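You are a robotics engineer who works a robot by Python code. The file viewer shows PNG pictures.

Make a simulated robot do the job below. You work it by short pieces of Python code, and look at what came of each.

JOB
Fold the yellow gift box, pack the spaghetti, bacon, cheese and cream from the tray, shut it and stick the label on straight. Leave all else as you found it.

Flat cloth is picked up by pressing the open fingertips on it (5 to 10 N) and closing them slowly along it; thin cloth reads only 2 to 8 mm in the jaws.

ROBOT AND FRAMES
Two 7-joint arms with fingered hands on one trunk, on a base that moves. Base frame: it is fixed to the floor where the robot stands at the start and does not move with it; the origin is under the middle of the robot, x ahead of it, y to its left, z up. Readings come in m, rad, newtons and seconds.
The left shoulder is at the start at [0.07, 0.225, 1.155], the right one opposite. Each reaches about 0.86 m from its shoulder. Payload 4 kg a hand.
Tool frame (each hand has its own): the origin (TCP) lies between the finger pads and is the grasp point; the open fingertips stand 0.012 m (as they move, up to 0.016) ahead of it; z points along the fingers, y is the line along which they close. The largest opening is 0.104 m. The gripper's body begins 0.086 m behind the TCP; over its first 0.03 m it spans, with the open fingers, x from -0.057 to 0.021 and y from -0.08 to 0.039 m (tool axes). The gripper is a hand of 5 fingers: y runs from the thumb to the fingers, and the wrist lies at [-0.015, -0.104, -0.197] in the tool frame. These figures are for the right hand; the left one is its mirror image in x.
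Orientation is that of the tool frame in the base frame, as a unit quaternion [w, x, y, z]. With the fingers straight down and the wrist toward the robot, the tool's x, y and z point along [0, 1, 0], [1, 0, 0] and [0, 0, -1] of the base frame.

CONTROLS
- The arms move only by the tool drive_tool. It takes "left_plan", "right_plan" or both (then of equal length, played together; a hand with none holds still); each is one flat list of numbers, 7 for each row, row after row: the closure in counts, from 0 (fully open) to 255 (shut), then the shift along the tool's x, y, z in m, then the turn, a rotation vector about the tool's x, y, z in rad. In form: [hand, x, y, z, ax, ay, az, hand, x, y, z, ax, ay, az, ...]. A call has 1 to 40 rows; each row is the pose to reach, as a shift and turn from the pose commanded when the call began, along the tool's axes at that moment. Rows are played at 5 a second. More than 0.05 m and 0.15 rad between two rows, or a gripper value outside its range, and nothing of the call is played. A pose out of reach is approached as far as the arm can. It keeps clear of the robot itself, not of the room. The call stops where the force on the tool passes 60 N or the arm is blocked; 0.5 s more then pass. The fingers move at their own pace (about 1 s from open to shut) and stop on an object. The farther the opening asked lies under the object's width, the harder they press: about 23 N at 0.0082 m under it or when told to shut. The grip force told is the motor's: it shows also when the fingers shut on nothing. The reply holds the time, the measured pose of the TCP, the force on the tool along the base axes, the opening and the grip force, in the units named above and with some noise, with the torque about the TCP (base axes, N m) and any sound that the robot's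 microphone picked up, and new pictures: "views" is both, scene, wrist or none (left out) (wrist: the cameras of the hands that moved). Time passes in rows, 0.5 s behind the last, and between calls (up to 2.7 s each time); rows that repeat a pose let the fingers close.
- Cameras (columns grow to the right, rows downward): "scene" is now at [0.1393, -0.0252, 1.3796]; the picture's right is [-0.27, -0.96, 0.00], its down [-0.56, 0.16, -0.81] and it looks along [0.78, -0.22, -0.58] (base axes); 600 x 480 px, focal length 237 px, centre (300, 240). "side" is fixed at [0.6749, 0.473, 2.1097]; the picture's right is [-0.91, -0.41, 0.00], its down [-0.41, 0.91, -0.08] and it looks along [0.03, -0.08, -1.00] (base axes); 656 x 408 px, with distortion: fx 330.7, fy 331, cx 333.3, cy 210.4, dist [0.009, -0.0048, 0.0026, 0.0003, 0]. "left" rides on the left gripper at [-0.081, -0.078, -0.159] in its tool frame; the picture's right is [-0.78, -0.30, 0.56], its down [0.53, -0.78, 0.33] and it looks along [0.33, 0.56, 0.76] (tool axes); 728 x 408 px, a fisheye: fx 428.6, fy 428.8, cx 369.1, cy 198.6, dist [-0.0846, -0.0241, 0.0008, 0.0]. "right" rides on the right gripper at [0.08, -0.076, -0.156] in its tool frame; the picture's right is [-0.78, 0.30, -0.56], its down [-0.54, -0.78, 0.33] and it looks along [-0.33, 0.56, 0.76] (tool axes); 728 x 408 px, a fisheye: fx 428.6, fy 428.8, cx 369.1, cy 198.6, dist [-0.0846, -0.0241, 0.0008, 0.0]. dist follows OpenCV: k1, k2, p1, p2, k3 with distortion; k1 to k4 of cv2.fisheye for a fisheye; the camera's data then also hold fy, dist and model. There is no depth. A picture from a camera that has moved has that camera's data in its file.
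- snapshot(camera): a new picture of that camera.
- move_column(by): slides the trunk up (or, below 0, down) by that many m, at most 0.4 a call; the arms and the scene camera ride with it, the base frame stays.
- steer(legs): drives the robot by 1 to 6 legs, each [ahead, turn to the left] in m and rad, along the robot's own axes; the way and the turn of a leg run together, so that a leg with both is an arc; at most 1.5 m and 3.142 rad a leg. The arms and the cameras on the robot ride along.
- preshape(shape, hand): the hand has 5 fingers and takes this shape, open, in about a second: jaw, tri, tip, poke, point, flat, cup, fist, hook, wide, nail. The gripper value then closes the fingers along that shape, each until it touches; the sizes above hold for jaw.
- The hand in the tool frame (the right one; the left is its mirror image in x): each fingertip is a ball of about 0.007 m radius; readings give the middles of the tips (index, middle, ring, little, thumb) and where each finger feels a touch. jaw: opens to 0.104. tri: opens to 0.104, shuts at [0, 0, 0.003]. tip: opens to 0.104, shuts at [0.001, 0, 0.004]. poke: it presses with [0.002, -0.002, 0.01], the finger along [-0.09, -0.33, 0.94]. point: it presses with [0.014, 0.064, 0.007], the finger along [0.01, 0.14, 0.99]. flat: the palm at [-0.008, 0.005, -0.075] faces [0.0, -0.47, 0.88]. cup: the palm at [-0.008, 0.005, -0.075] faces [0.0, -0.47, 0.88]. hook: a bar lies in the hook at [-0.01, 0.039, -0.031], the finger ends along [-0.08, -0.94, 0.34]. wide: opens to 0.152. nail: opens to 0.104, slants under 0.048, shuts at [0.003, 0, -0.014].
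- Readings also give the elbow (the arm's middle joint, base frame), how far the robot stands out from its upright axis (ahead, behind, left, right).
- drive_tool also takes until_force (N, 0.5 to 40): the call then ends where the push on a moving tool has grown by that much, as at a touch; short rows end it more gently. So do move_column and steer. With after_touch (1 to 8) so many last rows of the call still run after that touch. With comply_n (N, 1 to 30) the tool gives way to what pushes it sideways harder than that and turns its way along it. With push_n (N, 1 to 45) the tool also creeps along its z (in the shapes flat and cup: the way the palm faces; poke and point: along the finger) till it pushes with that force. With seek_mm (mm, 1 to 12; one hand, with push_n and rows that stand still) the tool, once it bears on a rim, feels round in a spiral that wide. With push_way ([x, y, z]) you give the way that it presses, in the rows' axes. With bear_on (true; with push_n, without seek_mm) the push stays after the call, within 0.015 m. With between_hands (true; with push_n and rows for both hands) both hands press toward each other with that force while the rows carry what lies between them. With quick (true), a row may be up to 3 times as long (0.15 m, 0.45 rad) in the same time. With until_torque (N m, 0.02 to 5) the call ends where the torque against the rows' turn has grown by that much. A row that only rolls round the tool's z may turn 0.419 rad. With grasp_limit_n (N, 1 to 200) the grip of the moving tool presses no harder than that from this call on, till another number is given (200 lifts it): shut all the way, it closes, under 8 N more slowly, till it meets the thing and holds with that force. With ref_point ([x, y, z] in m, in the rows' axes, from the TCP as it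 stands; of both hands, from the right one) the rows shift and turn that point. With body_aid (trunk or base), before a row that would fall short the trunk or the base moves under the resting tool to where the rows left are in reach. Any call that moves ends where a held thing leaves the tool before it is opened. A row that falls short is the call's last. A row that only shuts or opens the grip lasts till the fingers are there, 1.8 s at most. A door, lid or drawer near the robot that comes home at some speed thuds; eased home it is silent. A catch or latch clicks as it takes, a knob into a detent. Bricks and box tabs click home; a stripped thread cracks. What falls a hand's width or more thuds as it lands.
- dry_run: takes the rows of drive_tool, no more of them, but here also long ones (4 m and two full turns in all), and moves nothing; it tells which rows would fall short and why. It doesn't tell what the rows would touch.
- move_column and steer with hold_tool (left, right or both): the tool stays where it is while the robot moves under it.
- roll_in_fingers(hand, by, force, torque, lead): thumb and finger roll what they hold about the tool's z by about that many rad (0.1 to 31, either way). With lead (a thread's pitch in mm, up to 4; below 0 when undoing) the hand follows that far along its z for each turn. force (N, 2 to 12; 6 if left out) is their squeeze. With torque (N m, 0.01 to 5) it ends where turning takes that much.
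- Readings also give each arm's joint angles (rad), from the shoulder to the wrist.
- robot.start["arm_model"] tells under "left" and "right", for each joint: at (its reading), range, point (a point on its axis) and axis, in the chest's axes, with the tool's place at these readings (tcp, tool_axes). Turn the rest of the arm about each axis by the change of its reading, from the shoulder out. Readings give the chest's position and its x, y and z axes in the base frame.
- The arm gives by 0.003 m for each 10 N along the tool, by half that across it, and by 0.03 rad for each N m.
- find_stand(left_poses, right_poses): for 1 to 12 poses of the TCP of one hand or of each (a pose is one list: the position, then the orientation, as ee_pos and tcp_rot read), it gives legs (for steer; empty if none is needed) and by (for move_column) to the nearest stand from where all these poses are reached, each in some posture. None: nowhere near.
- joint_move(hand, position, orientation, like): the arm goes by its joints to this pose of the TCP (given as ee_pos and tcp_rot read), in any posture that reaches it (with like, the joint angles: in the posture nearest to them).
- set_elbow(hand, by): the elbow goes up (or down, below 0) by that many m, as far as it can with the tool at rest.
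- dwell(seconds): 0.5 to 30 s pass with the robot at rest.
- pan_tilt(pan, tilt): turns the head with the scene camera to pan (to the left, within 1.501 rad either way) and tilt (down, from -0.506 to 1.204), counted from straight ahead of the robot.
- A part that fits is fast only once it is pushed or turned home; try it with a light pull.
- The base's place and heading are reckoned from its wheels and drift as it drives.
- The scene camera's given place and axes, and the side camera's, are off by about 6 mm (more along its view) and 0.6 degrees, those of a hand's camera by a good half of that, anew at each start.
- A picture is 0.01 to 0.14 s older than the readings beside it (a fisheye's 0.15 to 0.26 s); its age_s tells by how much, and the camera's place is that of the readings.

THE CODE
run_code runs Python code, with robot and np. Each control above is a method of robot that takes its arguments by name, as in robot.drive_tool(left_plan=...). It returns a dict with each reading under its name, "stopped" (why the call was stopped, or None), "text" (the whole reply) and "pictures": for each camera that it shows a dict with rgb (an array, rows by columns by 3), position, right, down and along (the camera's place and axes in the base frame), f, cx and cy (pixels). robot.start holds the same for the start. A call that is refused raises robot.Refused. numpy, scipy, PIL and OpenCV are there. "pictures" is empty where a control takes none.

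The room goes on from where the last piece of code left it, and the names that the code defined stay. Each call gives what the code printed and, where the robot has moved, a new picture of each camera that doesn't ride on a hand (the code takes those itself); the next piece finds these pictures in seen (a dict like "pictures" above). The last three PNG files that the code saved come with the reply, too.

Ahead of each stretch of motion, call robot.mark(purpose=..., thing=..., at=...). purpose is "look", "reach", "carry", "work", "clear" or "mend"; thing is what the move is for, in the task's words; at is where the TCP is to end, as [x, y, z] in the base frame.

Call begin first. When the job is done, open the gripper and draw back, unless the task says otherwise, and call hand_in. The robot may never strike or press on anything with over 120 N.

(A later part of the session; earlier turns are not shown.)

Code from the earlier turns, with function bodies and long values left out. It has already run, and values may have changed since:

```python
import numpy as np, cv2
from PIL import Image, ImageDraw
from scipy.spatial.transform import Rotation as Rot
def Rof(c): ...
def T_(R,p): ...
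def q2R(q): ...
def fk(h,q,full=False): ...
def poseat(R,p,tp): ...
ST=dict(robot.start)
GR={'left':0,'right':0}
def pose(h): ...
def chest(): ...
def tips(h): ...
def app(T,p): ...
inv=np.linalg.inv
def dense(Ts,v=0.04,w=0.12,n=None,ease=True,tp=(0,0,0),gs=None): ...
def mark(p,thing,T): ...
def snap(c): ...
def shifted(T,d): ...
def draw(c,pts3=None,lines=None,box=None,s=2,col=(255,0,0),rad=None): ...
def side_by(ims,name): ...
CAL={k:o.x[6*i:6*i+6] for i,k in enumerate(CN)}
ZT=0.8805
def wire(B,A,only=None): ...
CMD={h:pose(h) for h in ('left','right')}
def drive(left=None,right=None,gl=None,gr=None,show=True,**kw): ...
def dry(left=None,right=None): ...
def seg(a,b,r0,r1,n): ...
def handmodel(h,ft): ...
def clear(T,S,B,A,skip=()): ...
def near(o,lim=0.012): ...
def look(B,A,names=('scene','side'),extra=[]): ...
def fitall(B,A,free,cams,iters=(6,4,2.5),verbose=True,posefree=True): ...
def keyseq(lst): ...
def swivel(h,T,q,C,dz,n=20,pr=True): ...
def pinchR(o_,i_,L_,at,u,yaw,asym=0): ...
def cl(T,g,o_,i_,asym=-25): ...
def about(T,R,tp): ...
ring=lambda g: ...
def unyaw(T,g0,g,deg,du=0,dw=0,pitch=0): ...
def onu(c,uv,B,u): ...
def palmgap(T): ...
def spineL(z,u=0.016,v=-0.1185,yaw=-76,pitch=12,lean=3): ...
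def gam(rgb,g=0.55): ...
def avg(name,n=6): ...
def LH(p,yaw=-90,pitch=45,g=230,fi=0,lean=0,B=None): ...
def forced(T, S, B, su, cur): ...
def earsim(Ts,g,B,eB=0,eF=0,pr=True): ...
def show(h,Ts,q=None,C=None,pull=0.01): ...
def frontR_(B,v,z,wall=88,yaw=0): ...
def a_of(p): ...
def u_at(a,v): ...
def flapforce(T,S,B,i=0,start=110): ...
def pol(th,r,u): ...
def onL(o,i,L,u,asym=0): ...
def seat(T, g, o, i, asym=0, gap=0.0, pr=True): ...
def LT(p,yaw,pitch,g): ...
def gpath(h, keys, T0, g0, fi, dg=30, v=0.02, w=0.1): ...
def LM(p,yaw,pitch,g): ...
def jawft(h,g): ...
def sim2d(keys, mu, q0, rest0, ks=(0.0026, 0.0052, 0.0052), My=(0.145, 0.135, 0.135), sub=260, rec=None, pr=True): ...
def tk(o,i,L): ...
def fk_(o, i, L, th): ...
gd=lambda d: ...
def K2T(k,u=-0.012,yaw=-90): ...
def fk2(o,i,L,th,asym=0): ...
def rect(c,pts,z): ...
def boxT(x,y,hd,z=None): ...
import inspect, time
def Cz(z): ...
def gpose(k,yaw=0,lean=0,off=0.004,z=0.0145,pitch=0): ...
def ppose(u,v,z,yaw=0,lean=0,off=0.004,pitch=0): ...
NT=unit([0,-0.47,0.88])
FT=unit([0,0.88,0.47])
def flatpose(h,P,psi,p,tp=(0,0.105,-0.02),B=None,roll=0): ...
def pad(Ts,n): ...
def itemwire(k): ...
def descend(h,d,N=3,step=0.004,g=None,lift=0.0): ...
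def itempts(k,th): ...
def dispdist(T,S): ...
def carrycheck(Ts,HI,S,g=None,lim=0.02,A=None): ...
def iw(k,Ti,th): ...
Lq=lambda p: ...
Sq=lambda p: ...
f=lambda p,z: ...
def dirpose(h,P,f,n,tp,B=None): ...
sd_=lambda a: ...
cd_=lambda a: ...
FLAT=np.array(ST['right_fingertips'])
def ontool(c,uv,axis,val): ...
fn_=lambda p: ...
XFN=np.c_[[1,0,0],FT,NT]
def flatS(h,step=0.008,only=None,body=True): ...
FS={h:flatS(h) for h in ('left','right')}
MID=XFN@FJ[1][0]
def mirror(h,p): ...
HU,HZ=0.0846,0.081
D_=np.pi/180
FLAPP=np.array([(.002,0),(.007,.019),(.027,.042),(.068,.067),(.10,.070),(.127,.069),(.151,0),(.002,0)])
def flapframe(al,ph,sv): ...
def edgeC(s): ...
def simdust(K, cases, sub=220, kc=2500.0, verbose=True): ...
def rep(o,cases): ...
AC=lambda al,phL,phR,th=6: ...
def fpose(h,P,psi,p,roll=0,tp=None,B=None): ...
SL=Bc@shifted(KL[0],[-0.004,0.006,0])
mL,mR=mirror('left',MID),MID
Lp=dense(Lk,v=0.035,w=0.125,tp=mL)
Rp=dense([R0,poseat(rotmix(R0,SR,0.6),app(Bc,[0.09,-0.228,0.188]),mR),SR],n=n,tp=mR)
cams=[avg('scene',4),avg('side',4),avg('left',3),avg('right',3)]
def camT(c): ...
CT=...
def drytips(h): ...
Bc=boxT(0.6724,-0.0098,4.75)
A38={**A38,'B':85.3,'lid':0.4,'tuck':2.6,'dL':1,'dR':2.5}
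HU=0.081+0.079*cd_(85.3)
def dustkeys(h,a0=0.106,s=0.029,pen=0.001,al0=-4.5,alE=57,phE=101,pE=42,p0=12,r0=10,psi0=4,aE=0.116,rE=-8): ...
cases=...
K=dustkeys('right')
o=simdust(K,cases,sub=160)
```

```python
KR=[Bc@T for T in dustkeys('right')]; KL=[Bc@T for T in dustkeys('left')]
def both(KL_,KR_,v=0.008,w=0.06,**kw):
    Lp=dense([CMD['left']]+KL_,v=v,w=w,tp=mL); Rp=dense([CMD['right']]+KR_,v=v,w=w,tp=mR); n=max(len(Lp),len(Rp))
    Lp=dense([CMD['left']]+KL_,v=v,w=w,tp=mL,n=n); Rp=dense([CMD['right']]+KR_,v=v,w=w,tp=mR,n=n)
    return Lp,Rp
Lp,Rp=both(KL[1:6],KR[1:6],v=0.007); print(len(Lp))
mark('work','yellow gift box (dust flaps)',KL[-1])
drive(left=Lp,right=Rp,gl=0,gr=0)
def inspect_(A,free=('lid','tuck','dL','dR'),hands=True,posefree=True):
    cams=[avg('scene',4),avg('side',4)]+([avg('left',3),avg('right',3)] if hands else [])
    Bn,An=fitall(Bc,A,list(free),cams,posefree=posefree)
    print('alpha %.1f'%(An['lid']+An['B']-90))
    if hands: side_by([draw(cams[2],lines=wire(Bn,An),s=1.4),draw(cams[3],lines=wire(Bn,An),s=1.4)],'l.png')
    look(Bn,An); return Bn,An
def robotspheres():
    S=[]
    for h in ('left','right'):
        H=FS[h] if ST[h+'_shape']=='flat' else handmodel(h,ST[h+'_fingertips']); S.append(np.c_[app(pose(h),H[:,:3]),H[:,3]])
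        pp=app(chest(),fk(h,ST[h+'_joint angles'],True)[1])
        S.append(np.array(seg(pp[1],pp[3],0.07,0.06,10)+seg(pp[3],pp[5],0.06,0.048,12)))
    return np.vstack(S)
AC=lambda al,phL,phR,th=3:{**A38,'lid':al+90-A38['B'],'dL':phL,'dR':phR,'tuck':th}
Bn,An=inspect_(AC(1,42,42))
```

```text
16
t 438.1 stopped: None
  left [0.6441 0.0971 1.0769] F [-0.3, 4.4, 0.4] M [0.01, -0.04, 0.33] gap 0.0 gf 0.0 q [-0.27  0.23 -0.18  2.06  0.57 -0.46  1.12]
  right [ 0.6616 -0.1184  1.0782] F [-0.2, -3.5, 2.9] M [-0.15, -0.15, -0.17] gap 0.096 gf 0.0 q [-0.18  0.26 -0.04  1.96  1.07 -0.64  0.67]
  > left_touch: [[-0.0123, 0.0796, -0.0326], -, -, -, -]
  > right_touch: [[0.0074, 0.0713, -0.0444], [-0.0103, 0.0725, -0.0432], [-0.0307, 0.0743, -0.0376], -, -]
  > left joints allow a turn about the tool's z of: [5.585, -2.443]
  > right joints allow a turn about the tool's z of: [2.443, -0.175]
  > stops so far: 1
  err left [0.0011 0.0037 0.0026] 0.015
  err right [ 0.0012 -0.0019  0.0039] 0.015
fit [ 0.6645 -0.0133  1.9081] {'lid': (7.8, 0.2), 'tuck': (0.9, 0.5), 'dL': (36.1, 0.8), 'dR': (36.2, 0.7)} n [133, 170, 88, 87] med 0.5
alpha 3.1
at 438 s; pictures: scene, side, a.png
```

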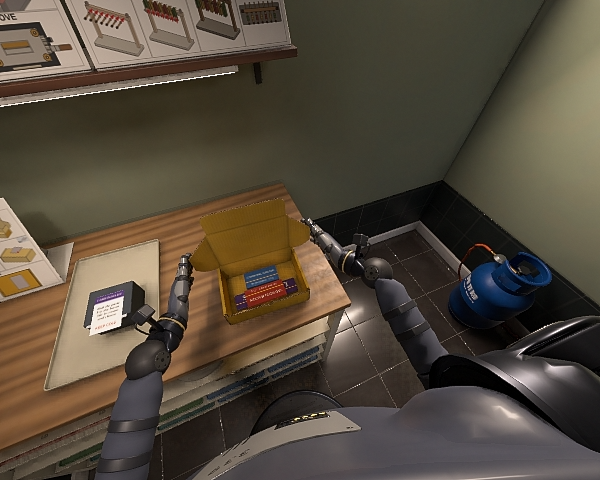

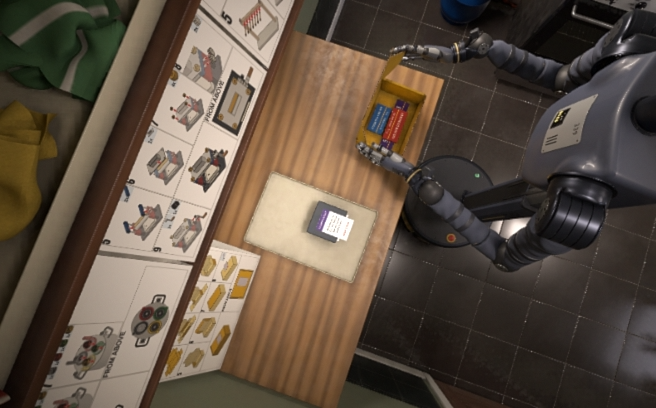

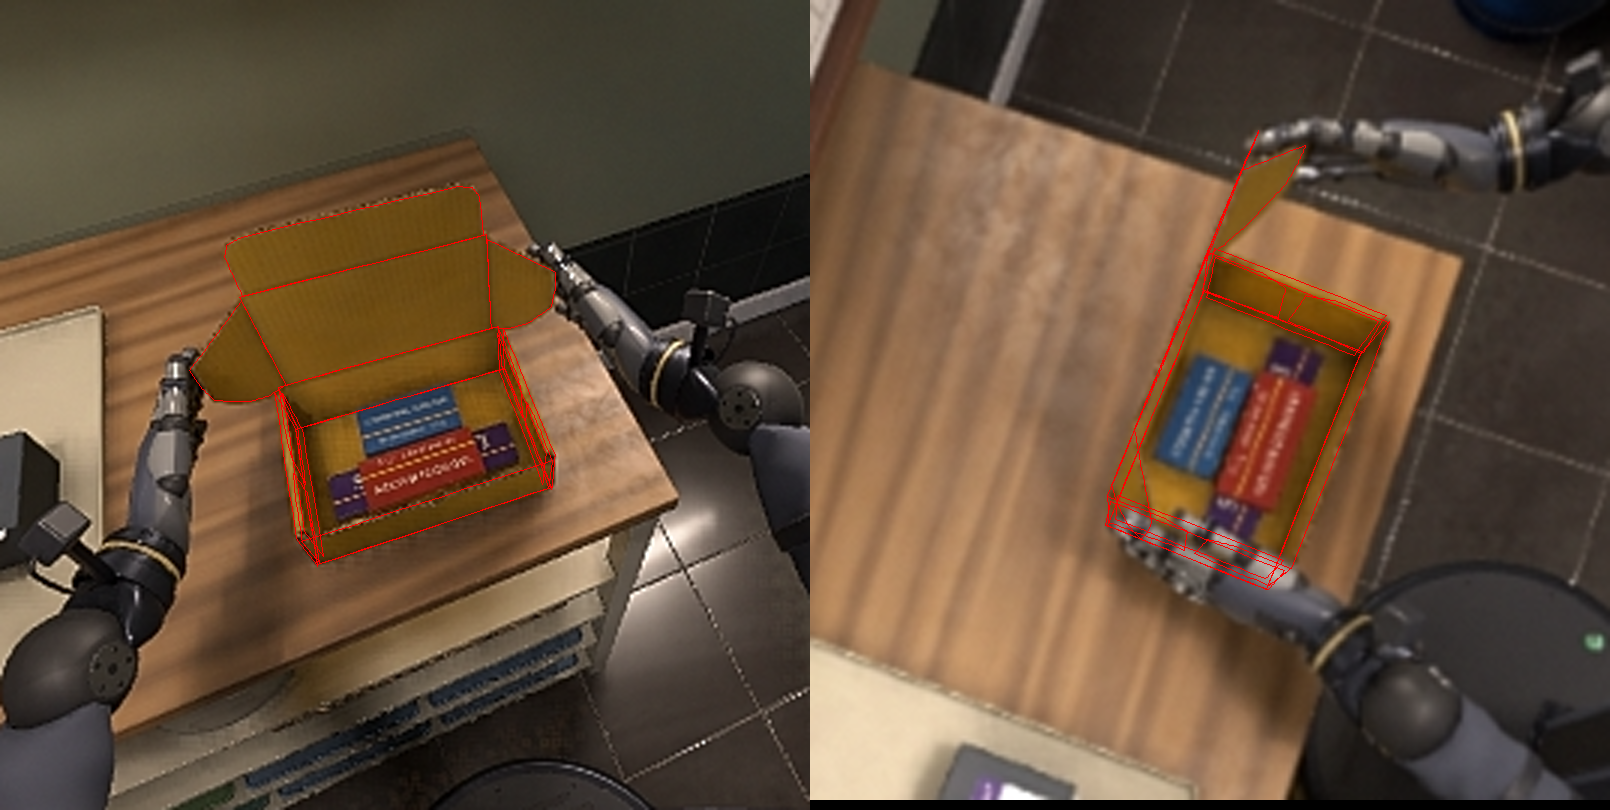

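```python
Bc=Bn; Acur=An; alc=An['lid']+An['B']-90
def touches(h): return [(i,np.array(t,float)) for i,t in enumerate(ST.get(h+'_touch') or []) if t is not None and not isinstance(t,str)]
print(ST['left_touch'],ST['right_touch'])
def inflap(h,X,al,ph,B=None):
    O,ea,ed,eo=flapframe(al,ph,1 if h=='left' else -1); x=app(inv(Bc if B is None else B),X)-O; return np.array([x@ea,x@ed,x@eo]).T
for h,ph in (('left',An['dL']),('right',An['dR'])):
    print(h,'tips dev (x,f,n) mm',((mirror(h,np.array(ST[h+'_fingertips']))-FLAT)@XFN*1000).round(1).tolist())
    for i,t in touches(h): print('  touch',i,(mirror(h,t)@XFN).round(4),'in flap',inflap(h,app(pose(h),t),alc,ph).round(4))
    print('  cmd-meas at mid tip',(app(CMD[h],mirror(h,MID))-app(pose(h),mirror(h,MID))).round(4))
Image.open('l.png').save('l2.png')
```

```text
[[-0.0123, 0.0796, -0.0326], None, None, None, None] [[0.0074, 0.0713, -0.0444], [-0.0103, 0.0725, -0.0432], [-0.0307, 0.0743, -0.0376], None, None]
left tips dev (x,f,n) mm [[-0.4, 0.4, 1.5], [-0.3, 0.7, 1.9], [1.4, -0.3, 0.5], [-0.1, 0.8, -0.2], [0.5, -1.1, -0.6]]
  touch 0 [ 0.0123  0.0549 -0.0663] in flap [0.1285 0.0698 0.0045]
  cmd-meas at mid tip [-0.0002 -0.0049 -0.0031]
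right tips dev (x,f,n) mm [[-0.5, -0.5, 1.8], [-1.3, -0.1, 1.7], [0.8, -1.2, 1.0], [0.0, 0.0, 0.0], [1.1, 0.2, -0.5]]
  touch 0 [ 0.0074  0.042  -0.0728] in flap [0.129  0.0644 0.0056]
  touch 1 [-0.0103  0.0436 -0.0723] in flap [0.1116 0.068  0.0051]
  touch 2 [-0.0307  0.0478 -0.0682] in flap [0.0904 0.0682 0.0037]
  cmd-meas at mid tip [-0.0007  0.0031 -0.0049]
at 438 s; pictures: none, as the robot has not moved
```

```python
SF={h:(lambda L:np.array([s[np.linspace(0,len(s)-1,60).round().astype(int)][:50] for s in L]))([flatS(h,0.0008,[i],False) for i in range(5)]) for h in ('left','right')}
def closest(L,poly):
    A=poly[:-1]; Dv=poly[1:]-A; x=L[...,None,:2]; t=np.clip(((x-A)*Dv).sum(-1)/(Dv*Dv).sum(-1),0,1); cp=A+t[...,None]*Dv; j=np.linalg.norm(x-cp,axis=-1).argmin(-1)
    cpe=np.take_along_axis(cp,j[...,None,None],-2)[...,0,:]; ins=((Dv[:,0]*(x[...,1]-A[:,1])-Dv[:,1]*(x[...,0]-A[:,0]))<0).all(-1)
    return np.concatenate([np.where(ins[...,None],L[...,:2],cpe),np.clip(L[...,2:],-0.0015,0.0015)],-1)
def sim9(KL_,KR_,B0,q0,par,sub=36,rest0=(-4.3,1,2.5),off=((0,0,0),(0,0,0))):
    mu,mut,kl,kf,Y,Mf,hard=par; kh=900.; kc=6000.
    B=B0.copy(); q=np.array(q0,float)*D_; rest=np.array(rest0,float)*D_; k=np.array([kl,kf,kf]); Y*=D_
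    feet=np.array([[a,b,0] for a in (-.08,.08) for b in (-.125,.125)]); B[2,3]=ZT-1.05/kc/3
    dh=np.zeros((2,3)); ft=np.zeros((14,3)); Tp=None; out=[]; first=True
    for ki in range(len(KL_)-1):
        a_=dense([KL_[ki],KL_[ki+1]],n=sub,ease=False,tp=mL); b_=dense([KR_[ki],KR_[ki+1]],n=sub,ease=False,tp=mR)
        if first: a_=[KL_[0]]*12+a_; b_=[KR_[0]]*12+b_
        for st,Ts in enumerate(zip(a_,b_)):
            J=np.zeros((14,3,15)); gp=np.zeros(14); nn=np.zeros((14,3)); vh=np.zeros((14,3)); cf=np.zeros((10,3)); mus=np.r_[[mu]*10,[mut]*4]; Rb=B[:3,:3]
            if first and st<8: mus[:10]=0.35
            for hi,h in enumerate(('left','right')):
                sv=1-2*hi; O,ea,ed,eo=flapframe(q[0]/D_,q[1+hi]/D_,sv); O=app(B,O); R=np.array([ea,ed,eo])@Rb.T
                X=app(Ts[hi],SF[h][...,:3].reshape(-1,3)).reshape(5,-1,3)+dh[hi]+off[hi]; L=(X-O)@R.T; cl=closest(L,FLAPP); dv=cl-L; ds=np.linalg.norm(dv,axis=-1); gap=ds-SF[h][...,3]; jj=gap.argmin(1); I=np.arange(5); s=slice(5*hi,5*hi+5)
                c=cl[I,jj]; cf[s]=c; nn[s]=(dv/ds[...,None])[I,jj]@R; gp[s]=gap[I,jj]; cw=c@R+O
                J[s,:,:3]=np.eye(3); 
                for ax in range(3): J[s,:,3+ax]=np.cross(np.eye(3)[ax],cw-B[:3,3])
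                J[s,:,6]=np.cross(-Rb[:,1],cw-O); J[s,:,7+hi]=-R[2]*c[:,1:2]+R[1]*c[:,2:3]; J[s,:,9+3*hi:12+3*hi]=-np.eye(3)
                if Tp is not None: p=cw-dh[hi]-off[hi]; vh[s]=p-app(Tp[hi]@inv(Ts[hi]),p)
            Tp=Ts; fw=app(B,feet); J[10:,:,:3]=np.eye(3)
            for ax in range(3): J[10:,:,3+ax]=np.cross(np.eye(3)[ax],fw-B[:3,3])
            nn[10:]=[0,0,1]; gp[10:]=fw[:,2]-ZT; kcs=np.r_[[kc]*10,[3*kc]*4]; dq=np.zeros(15); Jn=np.einsum('fij,fi->fj',J,nn)
            for it in range(40):
                dx=J@dq; N=np.maximum(-(gp+Jn@dq),0)*kcs; f=ft+kcs[:,None]*(vh-dx); f-=nn*(f*nn).sum(-1,keepdims=True); sc=np.minimum(1,mus*N/(np.linalg.norm(f,axis=-1)+1e-12)); f*=sc[:,None]
                F=N[:,None]*nn+f; tau=np.einsum('fij,fi->j',J,F); tau[2]-=4.2; tau[3:6]+=np.cross(Rb@[0.005,0,0.035],[0,0,-4.2])
                e=q+dq[6:9]-rest; tau[6:9]-=k*np.clip(e,-Y,Y)+hard*k*(rest-np.array(rest0)*D_+e-np.clip(e,-Y,Y))+Mf*np.tanh(dq[6:9]/0.0005); tau[6]+=0.045*np.sin(q[0]); tau[9:]-=kh*(dh.ravel()+dq[9:])
                act=(gp+Jn@dq<2e-5)*kcs; H=np.einsum('f,fi,fj->ij',act*(1-sc),Jn,Jn)+np.einsum('f,fki,fkj->ij',act*sc,J,J)
                H+=np.diag(np.r_[[60]*3,[0.8]*3,k+Mf/np.maximum(abs(dq[6:9]),0.0005)+0.2,[kh]*6])
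                d_=0.7*np.linalg.solve(H,tau); dq+=d_/max(1,abs(d_[:3]).max()/0.0005,abs(d_[3:9]).max()/0.01)
            ft=f; q=q+dq[6:9]; rest=np.clip(rest,q-Y,q+Y); dh=dh+dq[9:].reshape(2,3); B=T_(Rot.from_rotvec(dq[3:6]).as_matrix()@Rb,B[:3,3]+dq[:3])
        first=False; jl=N[:5].argmax(); jr=5+N[5:10].argmax(); dB=inv(B0)@B
        out.append(dict(q=q/D_,B=B.copy(),d=np.r_[dB[:3,3]*1000,np.degrees(Rot.from_matrix(dB[:3,:3]).as_rotvec())],FL=F[:5].sum(0),FR=F[5:10].sum(0),cl=(jl,cf[jl]),cr=(jr-5,cf[jr]),dh=dh.copy()))
    return out
def rep9(o,full=False):
    print('   ',' '.join('%.0f/%.0f/%.0f'%tuple(r['q']) for r in o),'| box',o[-1]['d'].round(0),'maxtilt %.1f'%max(abs(r['d'][3:5]).max() for r in o))
    if full:
        for r in o: print('      q',r['q'].round(0),'d',r['d'].round(0),'FL',r['FL'].round(1),'FR',r['FR'].round(1),'cL',r['cl'][0],r['cl'][1][:2].round(3),'cR',r['cr'][0],r['cr'][1][:2].round(3))
KL0=[Bc@T for T in dustkeys('left')]; KR0=[Bc@T for T in dustkeys('right')]
PA=(0.7,0.4,0.3,0.21,60,0.016,0.0)
t0=time.time(); o=sim9([CMD['left']]+KL[6:],[CMD['right']]+KR[6:],Bc,(alc,36,36),PA); print(time.time()-t0); rep9(o,True)
```

```text
10.41228699684143
    3/48/50 -3/71/60 -6/94/59 -7/118/59 -4/118/58 9/122/58 23/124/55 34/120/57 47/118/60 | box [-23.  23.  -0.   0.   0. -12.] maxtilt 3.2
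      q [ 3. 48. 50.] d [-0.  0. -0.  0. -0.  0.] FL [-0.2 -3.5  0.3] FR [ 0.1  3.9 -0.2] cL 0 [0.127 0.069] cR 3 [0.067 0.067]
      q [-3. 71. 60.] d [-8.  6.  0. -0. -0. -1.] FL [ 0.5 -4.4  0.7] FR [-1.   5.2  1.2] cL 2 [0.079 0.059] cR 2 [0.079 0.043]
      q [-6. 94. 59.] d [-14.  18.   1.  -0.  -1.  -2.] FL [ 0.5 -5.1  0.4] FR [-0.7  5.9  1.7] cL 1 [0.1   0.045] cR 2 [0.078 0.042]
      q [ -7. 118.  59.] d [-16.  26.   4.  -0.  -3.  -2.] FL [ 0.1 -6.   0.1] FR [-0.6  6.8  1.8] cL 1 [0.1   0.043] cR 2 [0.078 0.042]
      q [ -4. 118.  58.] d [-36.  30.  -0.  -0.  -0.  -5.] FL [-0.8 -5.  -1. ] FR [-0.2  5.6  1.9] cL 1 [0.098 0.05 ] cR 2 [0.077 0.042]
      q [  9. 122.  58.] d [-35.  30.  -0.  -0.   0.  -5.] FL [ 2.2 -4.5 -2.9] FR [-1.6  4.1 -0.5] cL 1 [0.098 0.05 ] cR 2 [0.075 0.042]
      q [ 23. 124.  55.] d [-32.  30.  -0.   0.   0.  -7.] FL [ 1.6 -4.7 -1.9] FR [-1.9  3.9 -1.6] cL 1 [0.096 0.051] cR 2 [0.073 0.043]
      q [ 34. 120.  57.] d [-28.  28.  -0.   0.   0. -10.] FL [ 1.1 -5.1 -1.1] FR [-1.3  4.  -2.7] cL 0 [0.114 0.039] cR 2 [0.07  0.044]
      q [ 47. 118.  60.] d [-23.  23.  -0.   0.   0. -12.] FL [ 1.  -4.8 -0.1] FR [-1.4  3.9 -4. ] cL 0 [0.115 0.039] cR 2 [0.069 0.043]
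at 438 s; pictures: none, as the robot has not moved
```

```python
def hcontact(h,T,al,ph):
    sv=1 if h=='left' else -1; O,ea,ed,eo=flapframe(al,ph,sv); R=np.array([ea,ed,eo])
    X=app(T,SF[h][...,:3].reshape(-1,3)).reshape(5,-1,3); L=(X-O)@R.T; cl=closest(L,FLAPP); dv=cl-L; ds=np.linalg.norm(dv,axis=-1); gap=ds-SF[h][...,3]
    i,j=np.unravel_index(gap.argmin(),gap.shape); return gap[i,j],cl[i,j],(dv[i,j]/ds[i,j])@R,i,gap.min(1)
def flappt(h,c,al,ph):
    O,ea,ed,eo=flapframe(al,ph,1 if h=='left' else -1); return O+c@np.array([ea,ed,eo])
def angles_of(h,T):
    sv=1 if h=='left' else -1; f=T[:3,:3]@FT; psi=np.degrees(np.arcsin(-sv*f[1])); p=np.degrees(np.arctan2(-f[2],f[0]))
    n0=fpose(h,[0,0,0],psi,p,0)[:3,:3]@NT; n=T[:3,:3]@NT; return psi,p,np.degrees(np.arctan2(np.cross(n0,n)@f,n0@n))*sv
def rollpath(h,T0,sched,sub=14):
    # sched rows: al,ph,psi,p,roll ; T0 in the box frame
    T=T0.copy(); al,ph=sched[0][:2]; out=[]
    for it in range(3):
        g,c,n,i,_=hcontact(h,T,al,ph); T=shifted(T,n*g)
    out.append((T,c,i,_))
    for A_,B_ in zip(sched,sched[1:]):
        for s in np.linspace(0,1,sub+1)[1:]:
            al2,ph2,psi,p,ro=np.array(A_)*(1-s)+np.array(B_)*s
            tp=app(inv(T),flappt(h,c,al,ph)); T=poseat(fpose(h,[0,0,0],psi,p,ro)[:3,:3],flappt(h,c,al2,ph2),tp); al,ph=al2,ph2
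            for it in range(2):
                g,c,n,i,gs_=hcontact(h,T,al,ph); T=shifted(T,n*g)
        out.append((T,c,i,gs_))
    return out
def dustplan(h,T0,sched,M=0.23,down=2.5,kh=900.,Ml=0.3):
    sv=1 if h=='left' else -1; o=rollpath(h,T0,sched); K=[]
    for (T,c,i,gs_),(al,ph,*_) in zip(o,sched):
        Mm=M*min(1,(ph+4)/64); Fv=Mm/(c[1]*sd_(ph)); r_=flappt(h,c,al,ph)-[HU,0,HZ]; t=np.array([-r_[2],0,r_[0]])/(r_[0]**2+r_[2]**2)
        F=np.array([0,-sv*Fv,-down])+t*(Ml*min(al+4,60)*D_-0.045*sd_(al))/2
        K.append(shifted(T,F/kh))
    return K,o
for h in ('left','right'): print(h,np.round(angles_of(h,inv(Bc)@pose(h)),1))
def schedule(h,T0,alE=53,phE=100):
    a0=angles_of(h,T0)
    if h=='left': S=[(alc,36,*a0),(3,48,3,12,10),(3,60,0,12,10),(3,72,-3,12,9),(3,82,3,12,5),(4,92,13,12,0),(6,phE,21,13,-4)]; p1=13
    else: S=[(alc,36,*a0),(3,48,3,16,15),(3,60,0,23,16),(3,72,-3,27,14),(3,82,3,27,7),(4,92,13,27,0),(6,phE,21,27,-4)]; p1=27
    for t in (0.2,0.4,0.6,0.8,1.0): S.append((6+(alE-6)*t,phE,21+5*t,p1+(45-p1)*t,-4-4*min(1,2*t)))
    return S
PL={}
for h in ('left','right'):
    T0=inv(Bc)@pose(h); S=schedule(h,T0); K_,o=dustplan(h,T0,S); PL[h]=[Bc@T for T in K_]
    for (T,c,i,gs_),s_ in zip(o,S): print(h,np.round(s_[:2]),'finger',i,c.round(3),(gs_*1000).round(0),near(clear(T,FS[h],np.eye(4),AC(s_[0],s_[1],s_[1]),skip=('dR','dL')),0.015))
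    print('start vs cmd',(PL[h][0][:3,3]-CMD[h][:3,3]).round(4))
o=sim9([CMD['left']]+PL['left'][1:],[CMD['right']]+PL['right'][1:],Bc,(alc,36,36),PA); rep9(o,True)
```

```text
left [ 1.4 11.7  9.3]
right [ 7.1 11.8 10.9]
left [ 3. 36.] finger 0 [0.127 0.069 0.002] [ 0.  4.  3. 18. 29.] 
left [ 3 48] finger 0 [0.127 0.069 0.002] [-0.  4.  3. 19. 29.] 
left [ 3 60] finger 0 [0.127 0.069 0.002] [ 0.  4.  3. 20. 29.] 
left [ 3 72] finger 0 [0.123 0.052 0.002] [ 0.  5.  3. 19. 29.] 
left [ 3 82] finger 0 [0.122 0.05  0.002] [-0.  2.  2. 18. 29.] 
left [ 4 92] finger 1 [0.097 0.043 0.002] [ 3. -0.  2. 20. 32.] 
left [  6 100] finger 1 [0.097 0.041 0.002] [ 6.  0.  4. 24. 39.] 
left [ 15. 100.] finger 1 [0.097 0.041 0.002] [ 5. -0.  5. 28. 37.] 
left [ 25. 100.] finger 1 [0.097 0.041 0.002] [ 5.  0.  5. 28. 32.] 
left [ 34. 100.] finger 1 [0.097 0.041 0.002] [ 4. -0.  5. 27. 25.] 
left [ 44. 100.] finger 1 [0.097 0.041 0.002] [ 4.  0.  5. 23. 21.] lid:15(0)
left [ 53. 100.] finger 1 [0.097 0.041 0.002] [ 4.  0.  4. 20. 25.] iL:8(21) eFL:10(21) oL:10(31) lid:12(0)
start vs cmd [-0.     -0.0045 -0.0013]
right [ 3. 36.] finger 3 [0.068 0.067 0.002] [ 3.  2.  2. -0. 23.] 
right [ 3 48] finger 1 [0.117 0.069 0.002] [ 1. -0.  2.  2. 20.] 
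right [ 3 60] finger 0 [0.131 0.058 0.002] [ 0.  1.  3.  8. 18.] 
right [ 3 72] finger 0 [0.131 0.056 0.002] [-0.  3.  4. 12. 18.] 
right [ 3 82] finger 0 [0.114 0.028 0.002] [ 0.  2.  2. 11. 18.] 
right [ 4 92] finger 1 [0.088 0.028 0.002] [ 2.  0.  2. 14. 22.] 
right [  6 100] finger 1 [0.087 0.027 0.002] [ 5. -0.  5. 20. 29.] 
right [ 15. 100.] finger 1 [0.087 0.027 0.002] [ 4. -0.  5. 21. 26.] lid:12(0)
right [ 25. 100.] finger 1 [0.087 0.027 0.002] [ 4. -0.  5. 20. 23.] lid:9(0)
right [ 34. 100.] finger 1 [0.088 0.027 0.002] [ 4.  0.  5. 18. 23.] lid:6(0)
right [ 44. 100.] finger 1 [0.088 0.027 0.002] [ 4. -0.  5. 17. 28.] lid:4(0)
right [ 53. 100.] finger 1 [0.088 0.027 0.002] [ 4.  0.  4. 16. 34.] lid:4(0) iR:13(21)
start vs cmd [0.0008 0.002  0.001 ]
    4/47/47 4/59/59 4/72/71 4/82/79 5/93/88 7/101/95 16/102/96 26/102/96 35/101/96 44/101/96 54/101/96 | box [ 1.  2. -0. -0. -0.  1.] maxtilt 0.0
      q [ 4. 47. 47.] d [ 0.  0. -0. -0.  0.  0.] FL [-0.2 -3.4 -0.9] FR [ 0.4  4.5 -0.2] cL 0 [0.127 0.069] cR 0 [0.129 0.063]
      q [ 4. 59. 59.] d [ 0.  0. -0. -0.  0.  0.] FL [-0.2 -3.7 -0.8] FR [ 0.5  4.9 -0.6] cL 0 [0.127 0.069] cR 0 [0.13  0.059]
      q [ 4. 72. 71.] d [ 0.  0. -0. -0.  0.  0.] FL [-0.2 -4.1 -0.9] FR [ 0.5  4.6 -0.6] cL 0 [0.121 0.05 ] cR 0 [0.131 0.058]
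      q [ 4. 82. 79.] d [ 1.  1. -0. -0.  0.  1.] FL [ 0.6 -4.9 -0.7] FR [-0.1  7.2 -1.2] cL 0 [0.121 0.049] cR 0 [0.113 0.03 ]
      q [ 5. 93. 88.] d [ 1.  1. -0. -0.  0.  1.] FL [ 0.4 -5.6 -0.8] FR [-0.1  7.2 -1.3] cL 1 [0.096 0.042] cR 1 [0.087 0.031]
      q [  7. 101.  95.] d [ 1.  1. -0. -0.  0.  1.] FL [ 0.3 -5.8 -0.9] FR [ 0.   7.9 -1.3] cL 1 [0.095 0.041] cR 1 [0.087 0.03 ]
      q [ 16. 102.  96.] d [ 1.  1. -0. -0.  0.  1.] FL [ 0.1 -5.5 -0.9] FR [-0.3  7.5 -0.8] cL 1 [0.095 0.041] cR 1 [0.086 0.03 ]
      q [ 26. 102.  96.] d [ 1.  2. -0. -0. -0.  1.] FL [-0.1 -5.5 -1. ] FR [-0.7  7.4 -0.4] cL 1 [0.095 0.041] cR 1 [0.086 0.03 ]
      q [ 35. 101.  96.] d [ 1.  2. -0. -0. -0.  1.] FL [-0.3 -5.6 -1.2] FR [-1.1  7.3 -0.2] cL 1 [0.096 0.041] cR 1 [0.086 0.03 ]
      q [ 44. 101.  96.] d [ 1.  2. -0. -0. -0.  1.] FL [-0.4 -5.7 -1.6] FR [-1.5  7.2 -0.2] cL 1 [0.096 0.041] cR 1 [0.087 0.03 ]
      q [ 54. 101.  96.] d [ 1.  2. -0. -0. -0.  1.] FL [-0.5 -5.8 -2. ] FR [-1.6  7.2 -0.3] cL 1 [0.096 0.041] cR 1 [0.086 0.03 ]
at 438 s; pictures: none, as the robot has not moved
```

```python
def schedule(h,T0,alE=55,phE=100):
    a0=angles_of(h,T0)
    if h=='left': S=[(alc,36,*a0),(3,48,1,9,10),(3,60,-1,6,10),(3,72,-3,5,9),(3,82,3,5,5),(4,92,13,6,0),(6,phE,21,9,-4)]; p1=9
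    else: S=[(alc,36,*a0),(3,48,3,5,3),(3,60,0,-4,2),(3,72,-3,-8,2),(3,82,4,-7,2),(4,92,13,-2,0),(6,phE,21,5,-4)]; p1=5
    for t in (0.2,0.4,0.6,0.8,1.0): S.append((6+(alE-6)*t,phE,21+5*t,p1+(44-p1)*t,-4-4*min(1,2*t)))
    return S
PL={}
for h in ('left','right'):
    T0=inv(Bc)@pose(h); S=schedule(h,T0); K_,o=dustplan(h,T0,S,down=3.8); PL[h]=[Bc@T for T in K_]
    for (T,c,i,gs_),s_ in zip(o,S): print(h,np.round(s_[:2]),'finger',i,c.round(3),(gs_*1000).round(0),near(clear(T,FS[h],np.eye(4),AC(s_[0],s_[1],s_[1]),skip=('dR','dL')),0.015))
o=sim9([CMD['left']]+PL['left'][1:],[CMD['right']]+PL['right'][1:],Bc,(alc,36,36),PA,sub=24); rep9(o,True)
for par in ((0.55,0.25,0.36,0.21,60,0.016,0.0),(0.9,0.3,0.21,0.21,40,0.016,0.0),(0.6,0.3,0.3,0.21,40,0.016,0.5)):
    print(par); rep9(sim9([CMD['left']]+PL['left'][1:],[CMD['right']]+PL['right'][1:],Bc,(alc,36,36),par,sub=24))
```

```text
left [ 3. 36.] finger 0 [0.127 0.069 0.002] [ 0.  4.  3. 18. 29.] 
left [ 3 48] finger 0 [0.127 0.069 0.002] [ 0.  4.  4. 16. 29.] 
left [ 3 60] finger 0 [0.127 0.069 0.002] [-0.  5.  5. 14. 29.] 
left [ 3 72] finger 0 [0.125 0.052 0.002] [-0.  5.  5. 13. 29.] 
left [ 3 82] finger 0 [0.124 0.05  0.002] [ 0.  2.  3. 12. 29.] 
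left [ 4 92] finger 1 [0.1   0.04  0.002] [ 3. -0.  2. 15. 33.] 
left [  6 100] finger 1 [0.1   0.038 0.002] [ 6. -0.  4. 20. 40.] 
left [ 16. 100.] finger 1 [0.1   0.038 0.002] [ 5.  0.  4. 25. 39.] 
left [ 26. 100.] finger 1 [0.1   0.038 0.002] [ 5.  0.  5. 26. 34.] 
left [ 35. 100.] finger 1 [0.1   0.038 0.002] [ 4.  0.  5. 25. 26.] 
left [ 45. 100.] finger 1 [0.101 0.038 0.002] [ 4.  0.  5. 22. 22.] lid:12(0)
left [ 55. 100.] finger 1 [0.101 0.038 0.002] [ 3. -0.  4. 21. 27.] iL:8(21) lid:10(0) oL:10(31) eFL:11(21)
right [ 3. 36.] finger 3 [0.068 0.067 0.002] [ 3.  2.  2. -0. 23.] 
right [ 3 48] finger 3 [0.068 0.067 0.002] [ 6.  6.  4. -0. 28.] 
right [ 3 60] finger 3 [0.068 0.067 0.002] [ 4.  5.  4.  0. 31.] 
right [ 3 72] finger 3 [0.068 0.067 0.002] [ 2.  5.  4.  0. 34.] 
right [ 3 82] finger 0 [0.133 0.052 0.002] [-0.  2.  2.  2. 34.] 
right [ 4 92] finger 1 [0.112 0.038 0.002] [ 3. -0.  2. 10. 39.] 
right [  6 100] finger 1 [0.111 0.036 0.002] [ 6. -0.  4. 18. 47.] 
right [ 16. 100.] finger 1 [0.111 0.036 0.002] [ 6. -0.  4. 22. 47.] 
right [ 26. 100.] finger 1 [0.112 0.036 0.002] [ 5. -0.  5. 25. 43.] 
right [ 35. 100.] finger 1 [0.112 0.036 0.002] [ 4.  0.  5. 25. 33.] lid:15(0)
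right [ 45. 100.] finger 1 [0.112 0.036 0.002] [ 4. -0.  5. 24. 26.] lid:11(0)
right [ 55. 100.] finger 1 [0.112 0.036 0.002] [ 3.  0.  4. 27. 28.] lid:9(0)
    5/46/43 6/58/56 6/71/69 5/79/81 6/89/91 8/97/100 18/97/100 27/98/100 37/98/100 47/99/99 57/99/99 | box [-2. -0. -0.  0. -0. -1.] maxtilt 0.0
      q [ 5. 46. 43.] d [-0. -0. -0.  0.  0. -0.] FL [ 0.6 -4.1 -1.3] FR [-0.5  3.1  0.5] cL 0 [0.127 0.069] cR 3 [0.066 0.066]
      q [ 6. 58. 56.] d [ 1. -0. -0. -0. -0. -0.] FL [ 0.9 -4.4 -0.4] FR [0.2 3.9 1.2] cL 0 [0.127 0.069] cR 3 [0.066 0.066]
      q [ 6. 71. 69.] d [ 2. -1. -0. -0. -0. -0.] FL [ 0.8 -3.9  0.1] FR [0.1 3.7 1.7] cL 0 [0.127 0.069] cR 3 [0.066 0.066]
      q [ 5. 79. 81.] d [ 2. -1. -0. -0. -0. -1.] FL [-0.2 -4.9 -0.2] FR [-0.6  4.9  1.1] cL 0 [0.123 0.049] cR 0 [0.13  0.048]
      q [ 6. 89. 91.] d [ 2. -1. -0. -0. -0. -1.] FL [ 0.1 -5.8 -0.3] FR [-0.9  6.7  0.6] cL 1 [0.098 0.04 ] cR 1 [0.108 0.035]
      q [  8.  97. 100.] d [ 2. -1. -0. -0. -0. -1.] FL [ 0.2 -6.  -0.4] FR [-1.   7.1  0.4] cL 1 [0.098 0.039] cR 1 [0.108 0.034]
      q [ 18.  97. 100.] d [ 1. -1. -0. -0. -0. -1.] FL [-0.4 -5.9 -0.1] FR [-1.   6.6  0.2] cL 1 [0.098 0.04 ] cR 1 [0.108 0.034]
      q [ 27.  98. 100.] d [ 0. -1. -0. -0. -0. -1.] FL [-0.8 -5.9 -0.1] FR [-1.   6.4 -0.3] cL 1 [0.098 0.04 ] cR 1 [0.108 0.034]
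      q [ 37.  98. 100.] d [-0. -0. -0. -0. -0. -1.] FL [-1.  -6.  -0.1] FR [-1.1  6.3 -0.8] cL 1 [0.098 0.04 ] cR 1 [0.108 0.034]
      q [47. 99. 99.] d [-1. -0. -0.  0. -0. -1.] FL [-1.1 -6.  -0.2] FR [-1.2  6.2 -1.3] cL 1 [0.098 0.04 ] cR 1 [0.108 0.034]
      q [57. 99. 99.] d [-2. -0. -0.  0. -0. -1.] FL [-1.2 -5.9 -0.3] FR [-1.3  6.3 -1.8] cL 1 [0.098 0.04 ] cR 1 [0.108 0.034]
(0.55, 0.25, 0.36, 0.21, 60, 0.016, 0.0)
    5/46/44 6/58/57 6/71/69 5/79/82 6/89/91 7/97/99 17/98/100 27/99/99 37/99/99 46/100/98 56/100/98 | box [-2.  1. -0.  0. -0. -1.] maxtilt 0.0
(0.9, 0.3, 0.21, 0.21, 40, 0.016, 0.0)
    5/47/44 6/59/57 6/72/69 6/82/83 6/93/94 8/101/103 18/102/104 28/102/104 38/103/103 48/103/103 58/104/102 | box [-2.  1. -0.  0. -0. -1.] maxtilt 0.1
(0.6, 0.3, 0.3, 0.21, 40, 0.016, 0.5)
    5/46/44 6/59/57 6/71/70 5/79/81 6/89/90 8/96/98 17/97/98 27/97/98 37/98/98 47/98/97 57/98/97 | box [-2.  0. -0.  0. -0. -1.] maxtilt 0.0
at 438 s; pictures: none, as the robot has not moved
```

```python
Lp,Rp=both(PL['left'][1:4],[shifted(T,[0,0,-0.0015]) for T in PL['right'][1:4]],v=0.007,w=0.06); print(len(Lp))
drive(left=pad(Lp,len(Lp)+2),right=pad(Rp,len(Rp)+2),gl=0,gr=0)
Bn,An=inspect_(AC(4,71,71))
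def state(Bn,An):
    al=An['lid']+An['B']-90
    for h,ph in (('left',An['dL']),('right',An['dR'])):
        for i,t in touches(h): print(h,' touch',i,(mirror(h,t)@XFN).round(4),'in flap',inflap(h,app(pose(h),t),al,ph,Bn).round(4))
        print(h,' cmd-meas at mid tip',(app(CMD[h],mirror(h,MID))-app(pose(h),mirror(h,MID))).round(4),'angles',np.round(angles_of(h,inv(Bn)@pose(h)),1),'mid tip in flap',inflap(h,tips(h)[1],al,ph,Bn).round(4))
state(Bn,An)
```

```text
11
t 441.4 stopped: None
  left [0.6277 0.0499 1.063 ] F [0.8, 2.6, -0.6] M [-0.03, 0.0, 0.05] gap 0.096 gf 0.1 q [-0.37  0.05 -0.25  2.    0.41 -0.23  1.  ]
  right [ 0.6324 -0.0808  1.0621] F [0.0, -2.2, -0.4] M [-0.02, 0.02, -0.13] gap 0.0 gf 0.2 q [-0.34 -0.05 -0.02  1.79  2.03 -0.46 -0.6 ]
  > left_mean force: [1.29, 2.06, -0.21]
  > left_touch: [[-0.0123, 0.092, -0.0207], -, -, -, -]
  > right_mean force: [-0.68, -1.94, 0.24]
  > right_touch: [[0.0118, 0.0799, -0.0326], -, -, [-0.054, 0.0759, -0.0306], -]
  > left joints allow a turn about the tool's z of: [5.061, -0.175]
  > right joints allow a turn about the tool's z of: [1.047, -0.175]
  > stops so far: 1
  err left [ 0.0023  0.0007 -0.0003] 0.004
  err right [ 0.0012 -0.0011 -0.0004] 0.005
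fit [ 0.6634 -0.0133  2.1978] {'lid': (7.7, 0.2), 'tuck': (-0.7, 0.8), 'dL': (80.2, 0.9), 'dR': (75.0, 0.6)} n [60, 174, 84, 71] med 0.45
alpha 3.0
left  touch 0 [ 0.0123  0.0714 -0.0616] in flap [0.1201 0.0459 0.0049]
left  cmd-meas at mid tip [-0.0023 -0.0007 -0.0002] angles [-2.7  4.8  9.2] mid tip in flap [0.0967 0.0383 0.017 ]
right  touch 0 [ 0.0118  0.0551 -0.0664] in flap [0.1251 0.0694 0.0036]
right  touch 3 [-0.054   0.0525 -0.0627] in flap [0.0592 0.066  0.0029]
right  cmd-meas at mid tip [-0.001   0.0014  0.0007] angles [-3.5 -7.9  1.9] mid tip in flap [0.1058 0.0403 0.0136]
at 442 s; pictures: scene, side, a.png
```

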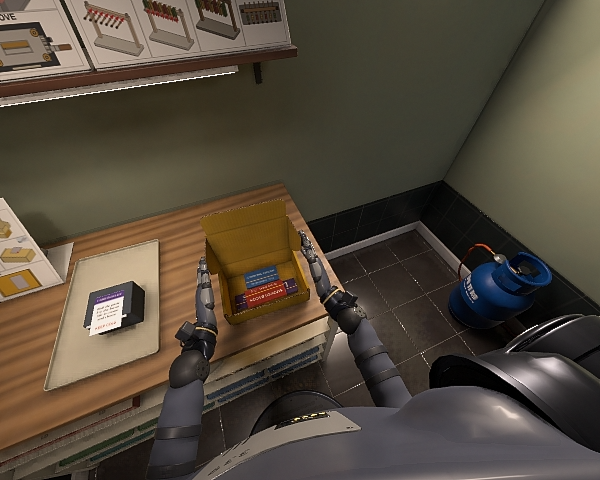

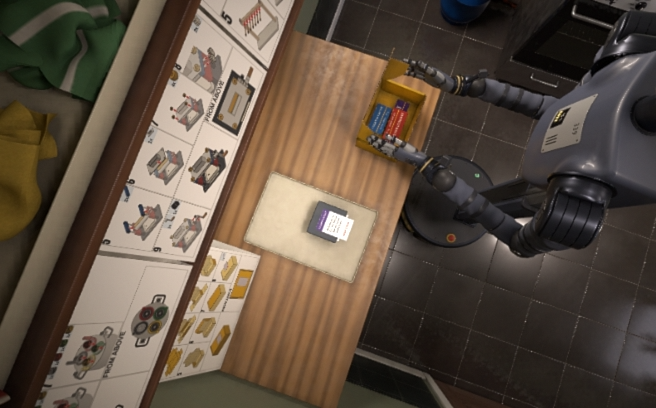

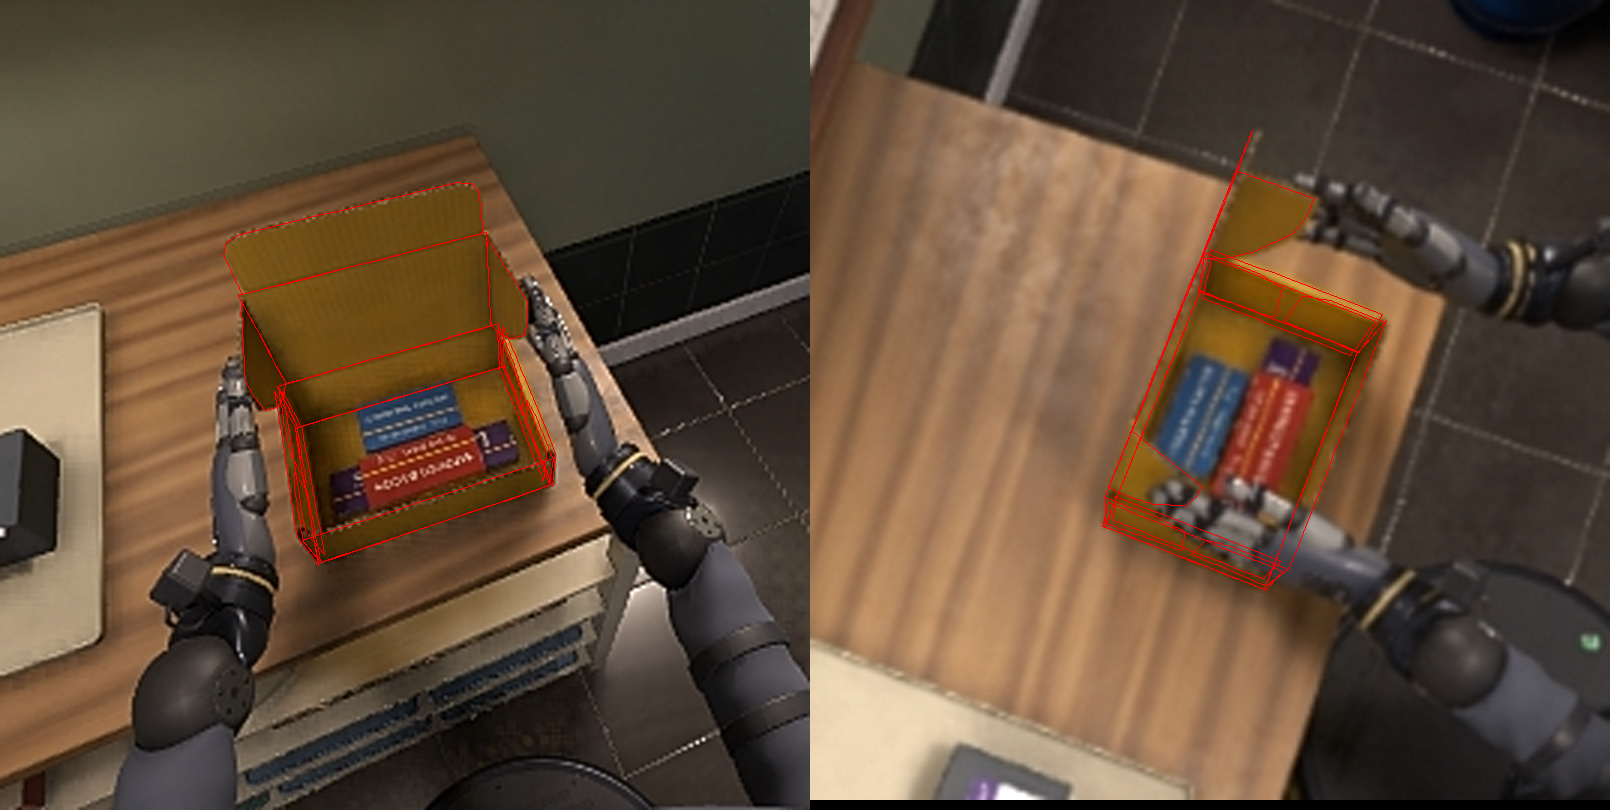

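```python
Bc=Bn; Acur=An; alc=An['lid']+An['B']-90
def schedule2(h,T0,ph0,alE=56,phE=100):
    a0=angles_of(h,T0)
    if h=='left': S=[(alc,ph0,*a0),(3.5,86,4,5,5),(4.5,93,13,6,0),(6,phE,21,9,-4)]; p1=9
    else: S=[(alc,ph0,*a0),(3.5,83,4,-7,2),(4.5,92,13,-2,0),(6,phE,21,5,-4)]; p1=5
    for t in (0.2,0.4,0.6,0.8,1.0): S.append((6+(alE-6)*t,phE,21+5*t,p1+(44-p1)*t,-4-4*min(1,2*t)))
    return S
PL={}
for h,ph0 in (('left',78.5),('right',74.5)):
    T0=inv(Bc)@pose(h); S=schedule2(h,T0,ph0); K_,o=dustplan(h,T0,S,down=1.5,M=0.115,Ml=0.2); PL[h]=[Bc@T for T in K_]
    for (T,c,i,gs_),s_ in zip(o,S): print(h,np.round(s_[:2]),'finger',i,c.round(3),(gs_*1000).round(0),near(clear(T,FS[h],np.eye(4),AC(s_[0],s_[1],s_[1]),skip=('dR','dL')),0.015))
    print('start vs cmd',(PL[h][0][:3,3]-CMD[h][:3,3]).round(4))
PB=(0.7,0.35,0.21,0.105,60,0.01,0.0)
o=sim9([CMD['left']]+PL['left'][1:],[CMD['right']]+PL['right'][1:],Bc,(alc,79,75),PB,sub=24,rest0=(-4.3,19,15)); rep9(o,True)
Lp,Rp=both(PL['left'][1:],PL['right'][1:],v=0.008,w=0.07); print(len(Lp)); dry(left=Lp,right=Rp)
```

```text
left [ 3. 78.] finger 0 [0.121 0.046 0.002] [-0.  5.  6. 11. 23.] 
left [ 4. 86.] finger 0 [0.12  0.044 0.002] [-0.  2.  3. 12. 23.] 
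left [ 4. 93.] finger 1 [0.096 0.035 0.002] [ 3.  0.  2. 14. 28.] 
left [  6 100] finger 1 [0.095 0.033 0.002] [ 6. -0.  4. 19. 36.] 
left [ 16. 100.] finger 1 [0.095 0.033 0.002] [ 5.  0.  4. 22. 35.] 
left [ 26. 100.] finger 1 [0.096 0.033 0.002] [ 5. -0.  5. 23. 31.] 
left [ 36. 100.] finger 1 [0.096 0.033 0.002] [ 4. -0.  5. 22. 24.] lid:12(0)
left [ 46. 100.] finger 1 [0.096 0.033 0.002] [ 4. -0.  5. 19. 24.] lid:8(0)
left [ 56. 100.] finger 1 [0.096 0.033 0.002] [ 3.  0.  4. 18. 30.] lid:6(0) iL:8(21) oL:10(31) eFL:10(21)
start vs cmd [ 0.002  -0.0038 -0.002 ]
right [ 3. 74.] finger 0 [0.127 0.053 0.002] [ 0.  4.  3.  1. 29.] 
right [ 4. 83.] finger 0 [0.127 0.051 0.002] [-0.  1.  2.  4. 29.] 
right [ 4. 92.] finger 1 [0.105 0.037 0.002] [ 3.  0.  2. 11. 33.] 
right [  6 100] finger 1 [0.105 0.035 0.002] [ 6. -0.  4. 18. 42.] 
right [ 16. 100.] finger 1 [0.105 0.035 0.002] [ 6.  0.  4. 22. 43.] 
right [ 26. 100.] finger 1 [0.105 0.035 0.002] [ 5. -0.  5. 24. 38.] 
right [ 36. 100.] finger 1 [0.105 0.035 0.002] [ 4. -0.  5. 24. 29.] lid:14(0)
right [ 46. 100.] finger 1 [0.105 0.035 0.002] [ 4. -0.  5. 21. 24.] lid:10(0)
right [ 56. 100.] finger 1 [0.106 0.035 0.002] [ 3.  0.  4. 23. 29.] lid:8(0) iR:11(21) oR:13(31) eFR:14(21)
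start vs cmd [ 0.0005  0.0032 -0.0021]
    3/85/83 4/92/91 6/99/99 16/99/99 26/99/99 36/99/99 46/99/99 56/99/99 | box [ 0.  0. -0.  0. -0. -0.] maxtilt 0.0
      q [ 3. 85. 83.] d [ 0. -0. -0.  0.  0. -0.] FL [ 1.2 -2.7 -1.3] FR [-0.1  2.3 -1.6] cL 0 [0.12  0.046] cR 0 [0.127 0.052]
      q [ 4. 92. 91.] d [ 0. -0. -0.  0.  0. -0.] FL [ 1.1 -3.2 -1.2] FR [-0.2  3.1 -1.6] cL 1 [0.096 0.037] cR 1 [0.105 0.038]
      q [ 6. 99. 99.] d [ 0.  0. -0.  0.  0. -0.] FL [ 1.1 -3.3 -1.2] FR [-0.1  3.3 -1.6] cL 1 [0.095 0.036] cR 1 [0.105 0.037]
      q [16. 99. 99.] d [ 0.  0. -0.  0.  0. -0.] FL [ 1.1 -3.  -1. ] FR [-0.1  3.1 -1.5] cL 1 [0.095 0.036] cR 1 [0.105 0.037]
      q [26. 99. 99.] d [ 0.  0. -0.  0.  0. -0.] FL [ 1.  -3.  -0.8] FR [-0.1  3.1 -1.4] cL 1 [0.095 0.036] cR 1 [0.105 0.037]
      q [36. 99. 99.] d [ 0.  0. -0.  0.  0. -0.] FL [ 0.8 -3.  -0.6] FR [-0.1  3.1 -1.3] cL 1 [0.095 0.036] cR 1 [0.105 0.037]
      q [46. 99. 99.] d [ 0.  0. -0.  0.  0. -0.] FL [ 0.6 -3.  -0.5] FR [-0.2  3.1 -1.3] cL 1 [0.095 0.036] cR 1 [0.105 0.037]
      q [56. 99. 99.] d [ 0.  0. -0.  0. -0. -0.] FL [ 0.4 -3.1 -0.5] FR [-0.3  3.1 -1.4] cL 1 [0.096 0.036] cR 1 [0.105 0.037]
22
dry: every row is in reach
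left fingertips at the last pose, as now bent (base frame): [[0.657, 0.107, 1.006], [0.648, 0.099, 0.984], [0.626, 0.099, 0.975], [0.593, 0.106, 0.975], [0.647, 0.13, 1.053]]
right fingertips at the last pose, as now bent (base frame): [[0.657, -0.133, 1.011], [0.647, -0.126, 0.989], [0.625, -0.128, 0.981], [0.592, -0.137, 0.981], [0.65, -0.158, 1.058]]
at 442 s; pictures: scene, side
```

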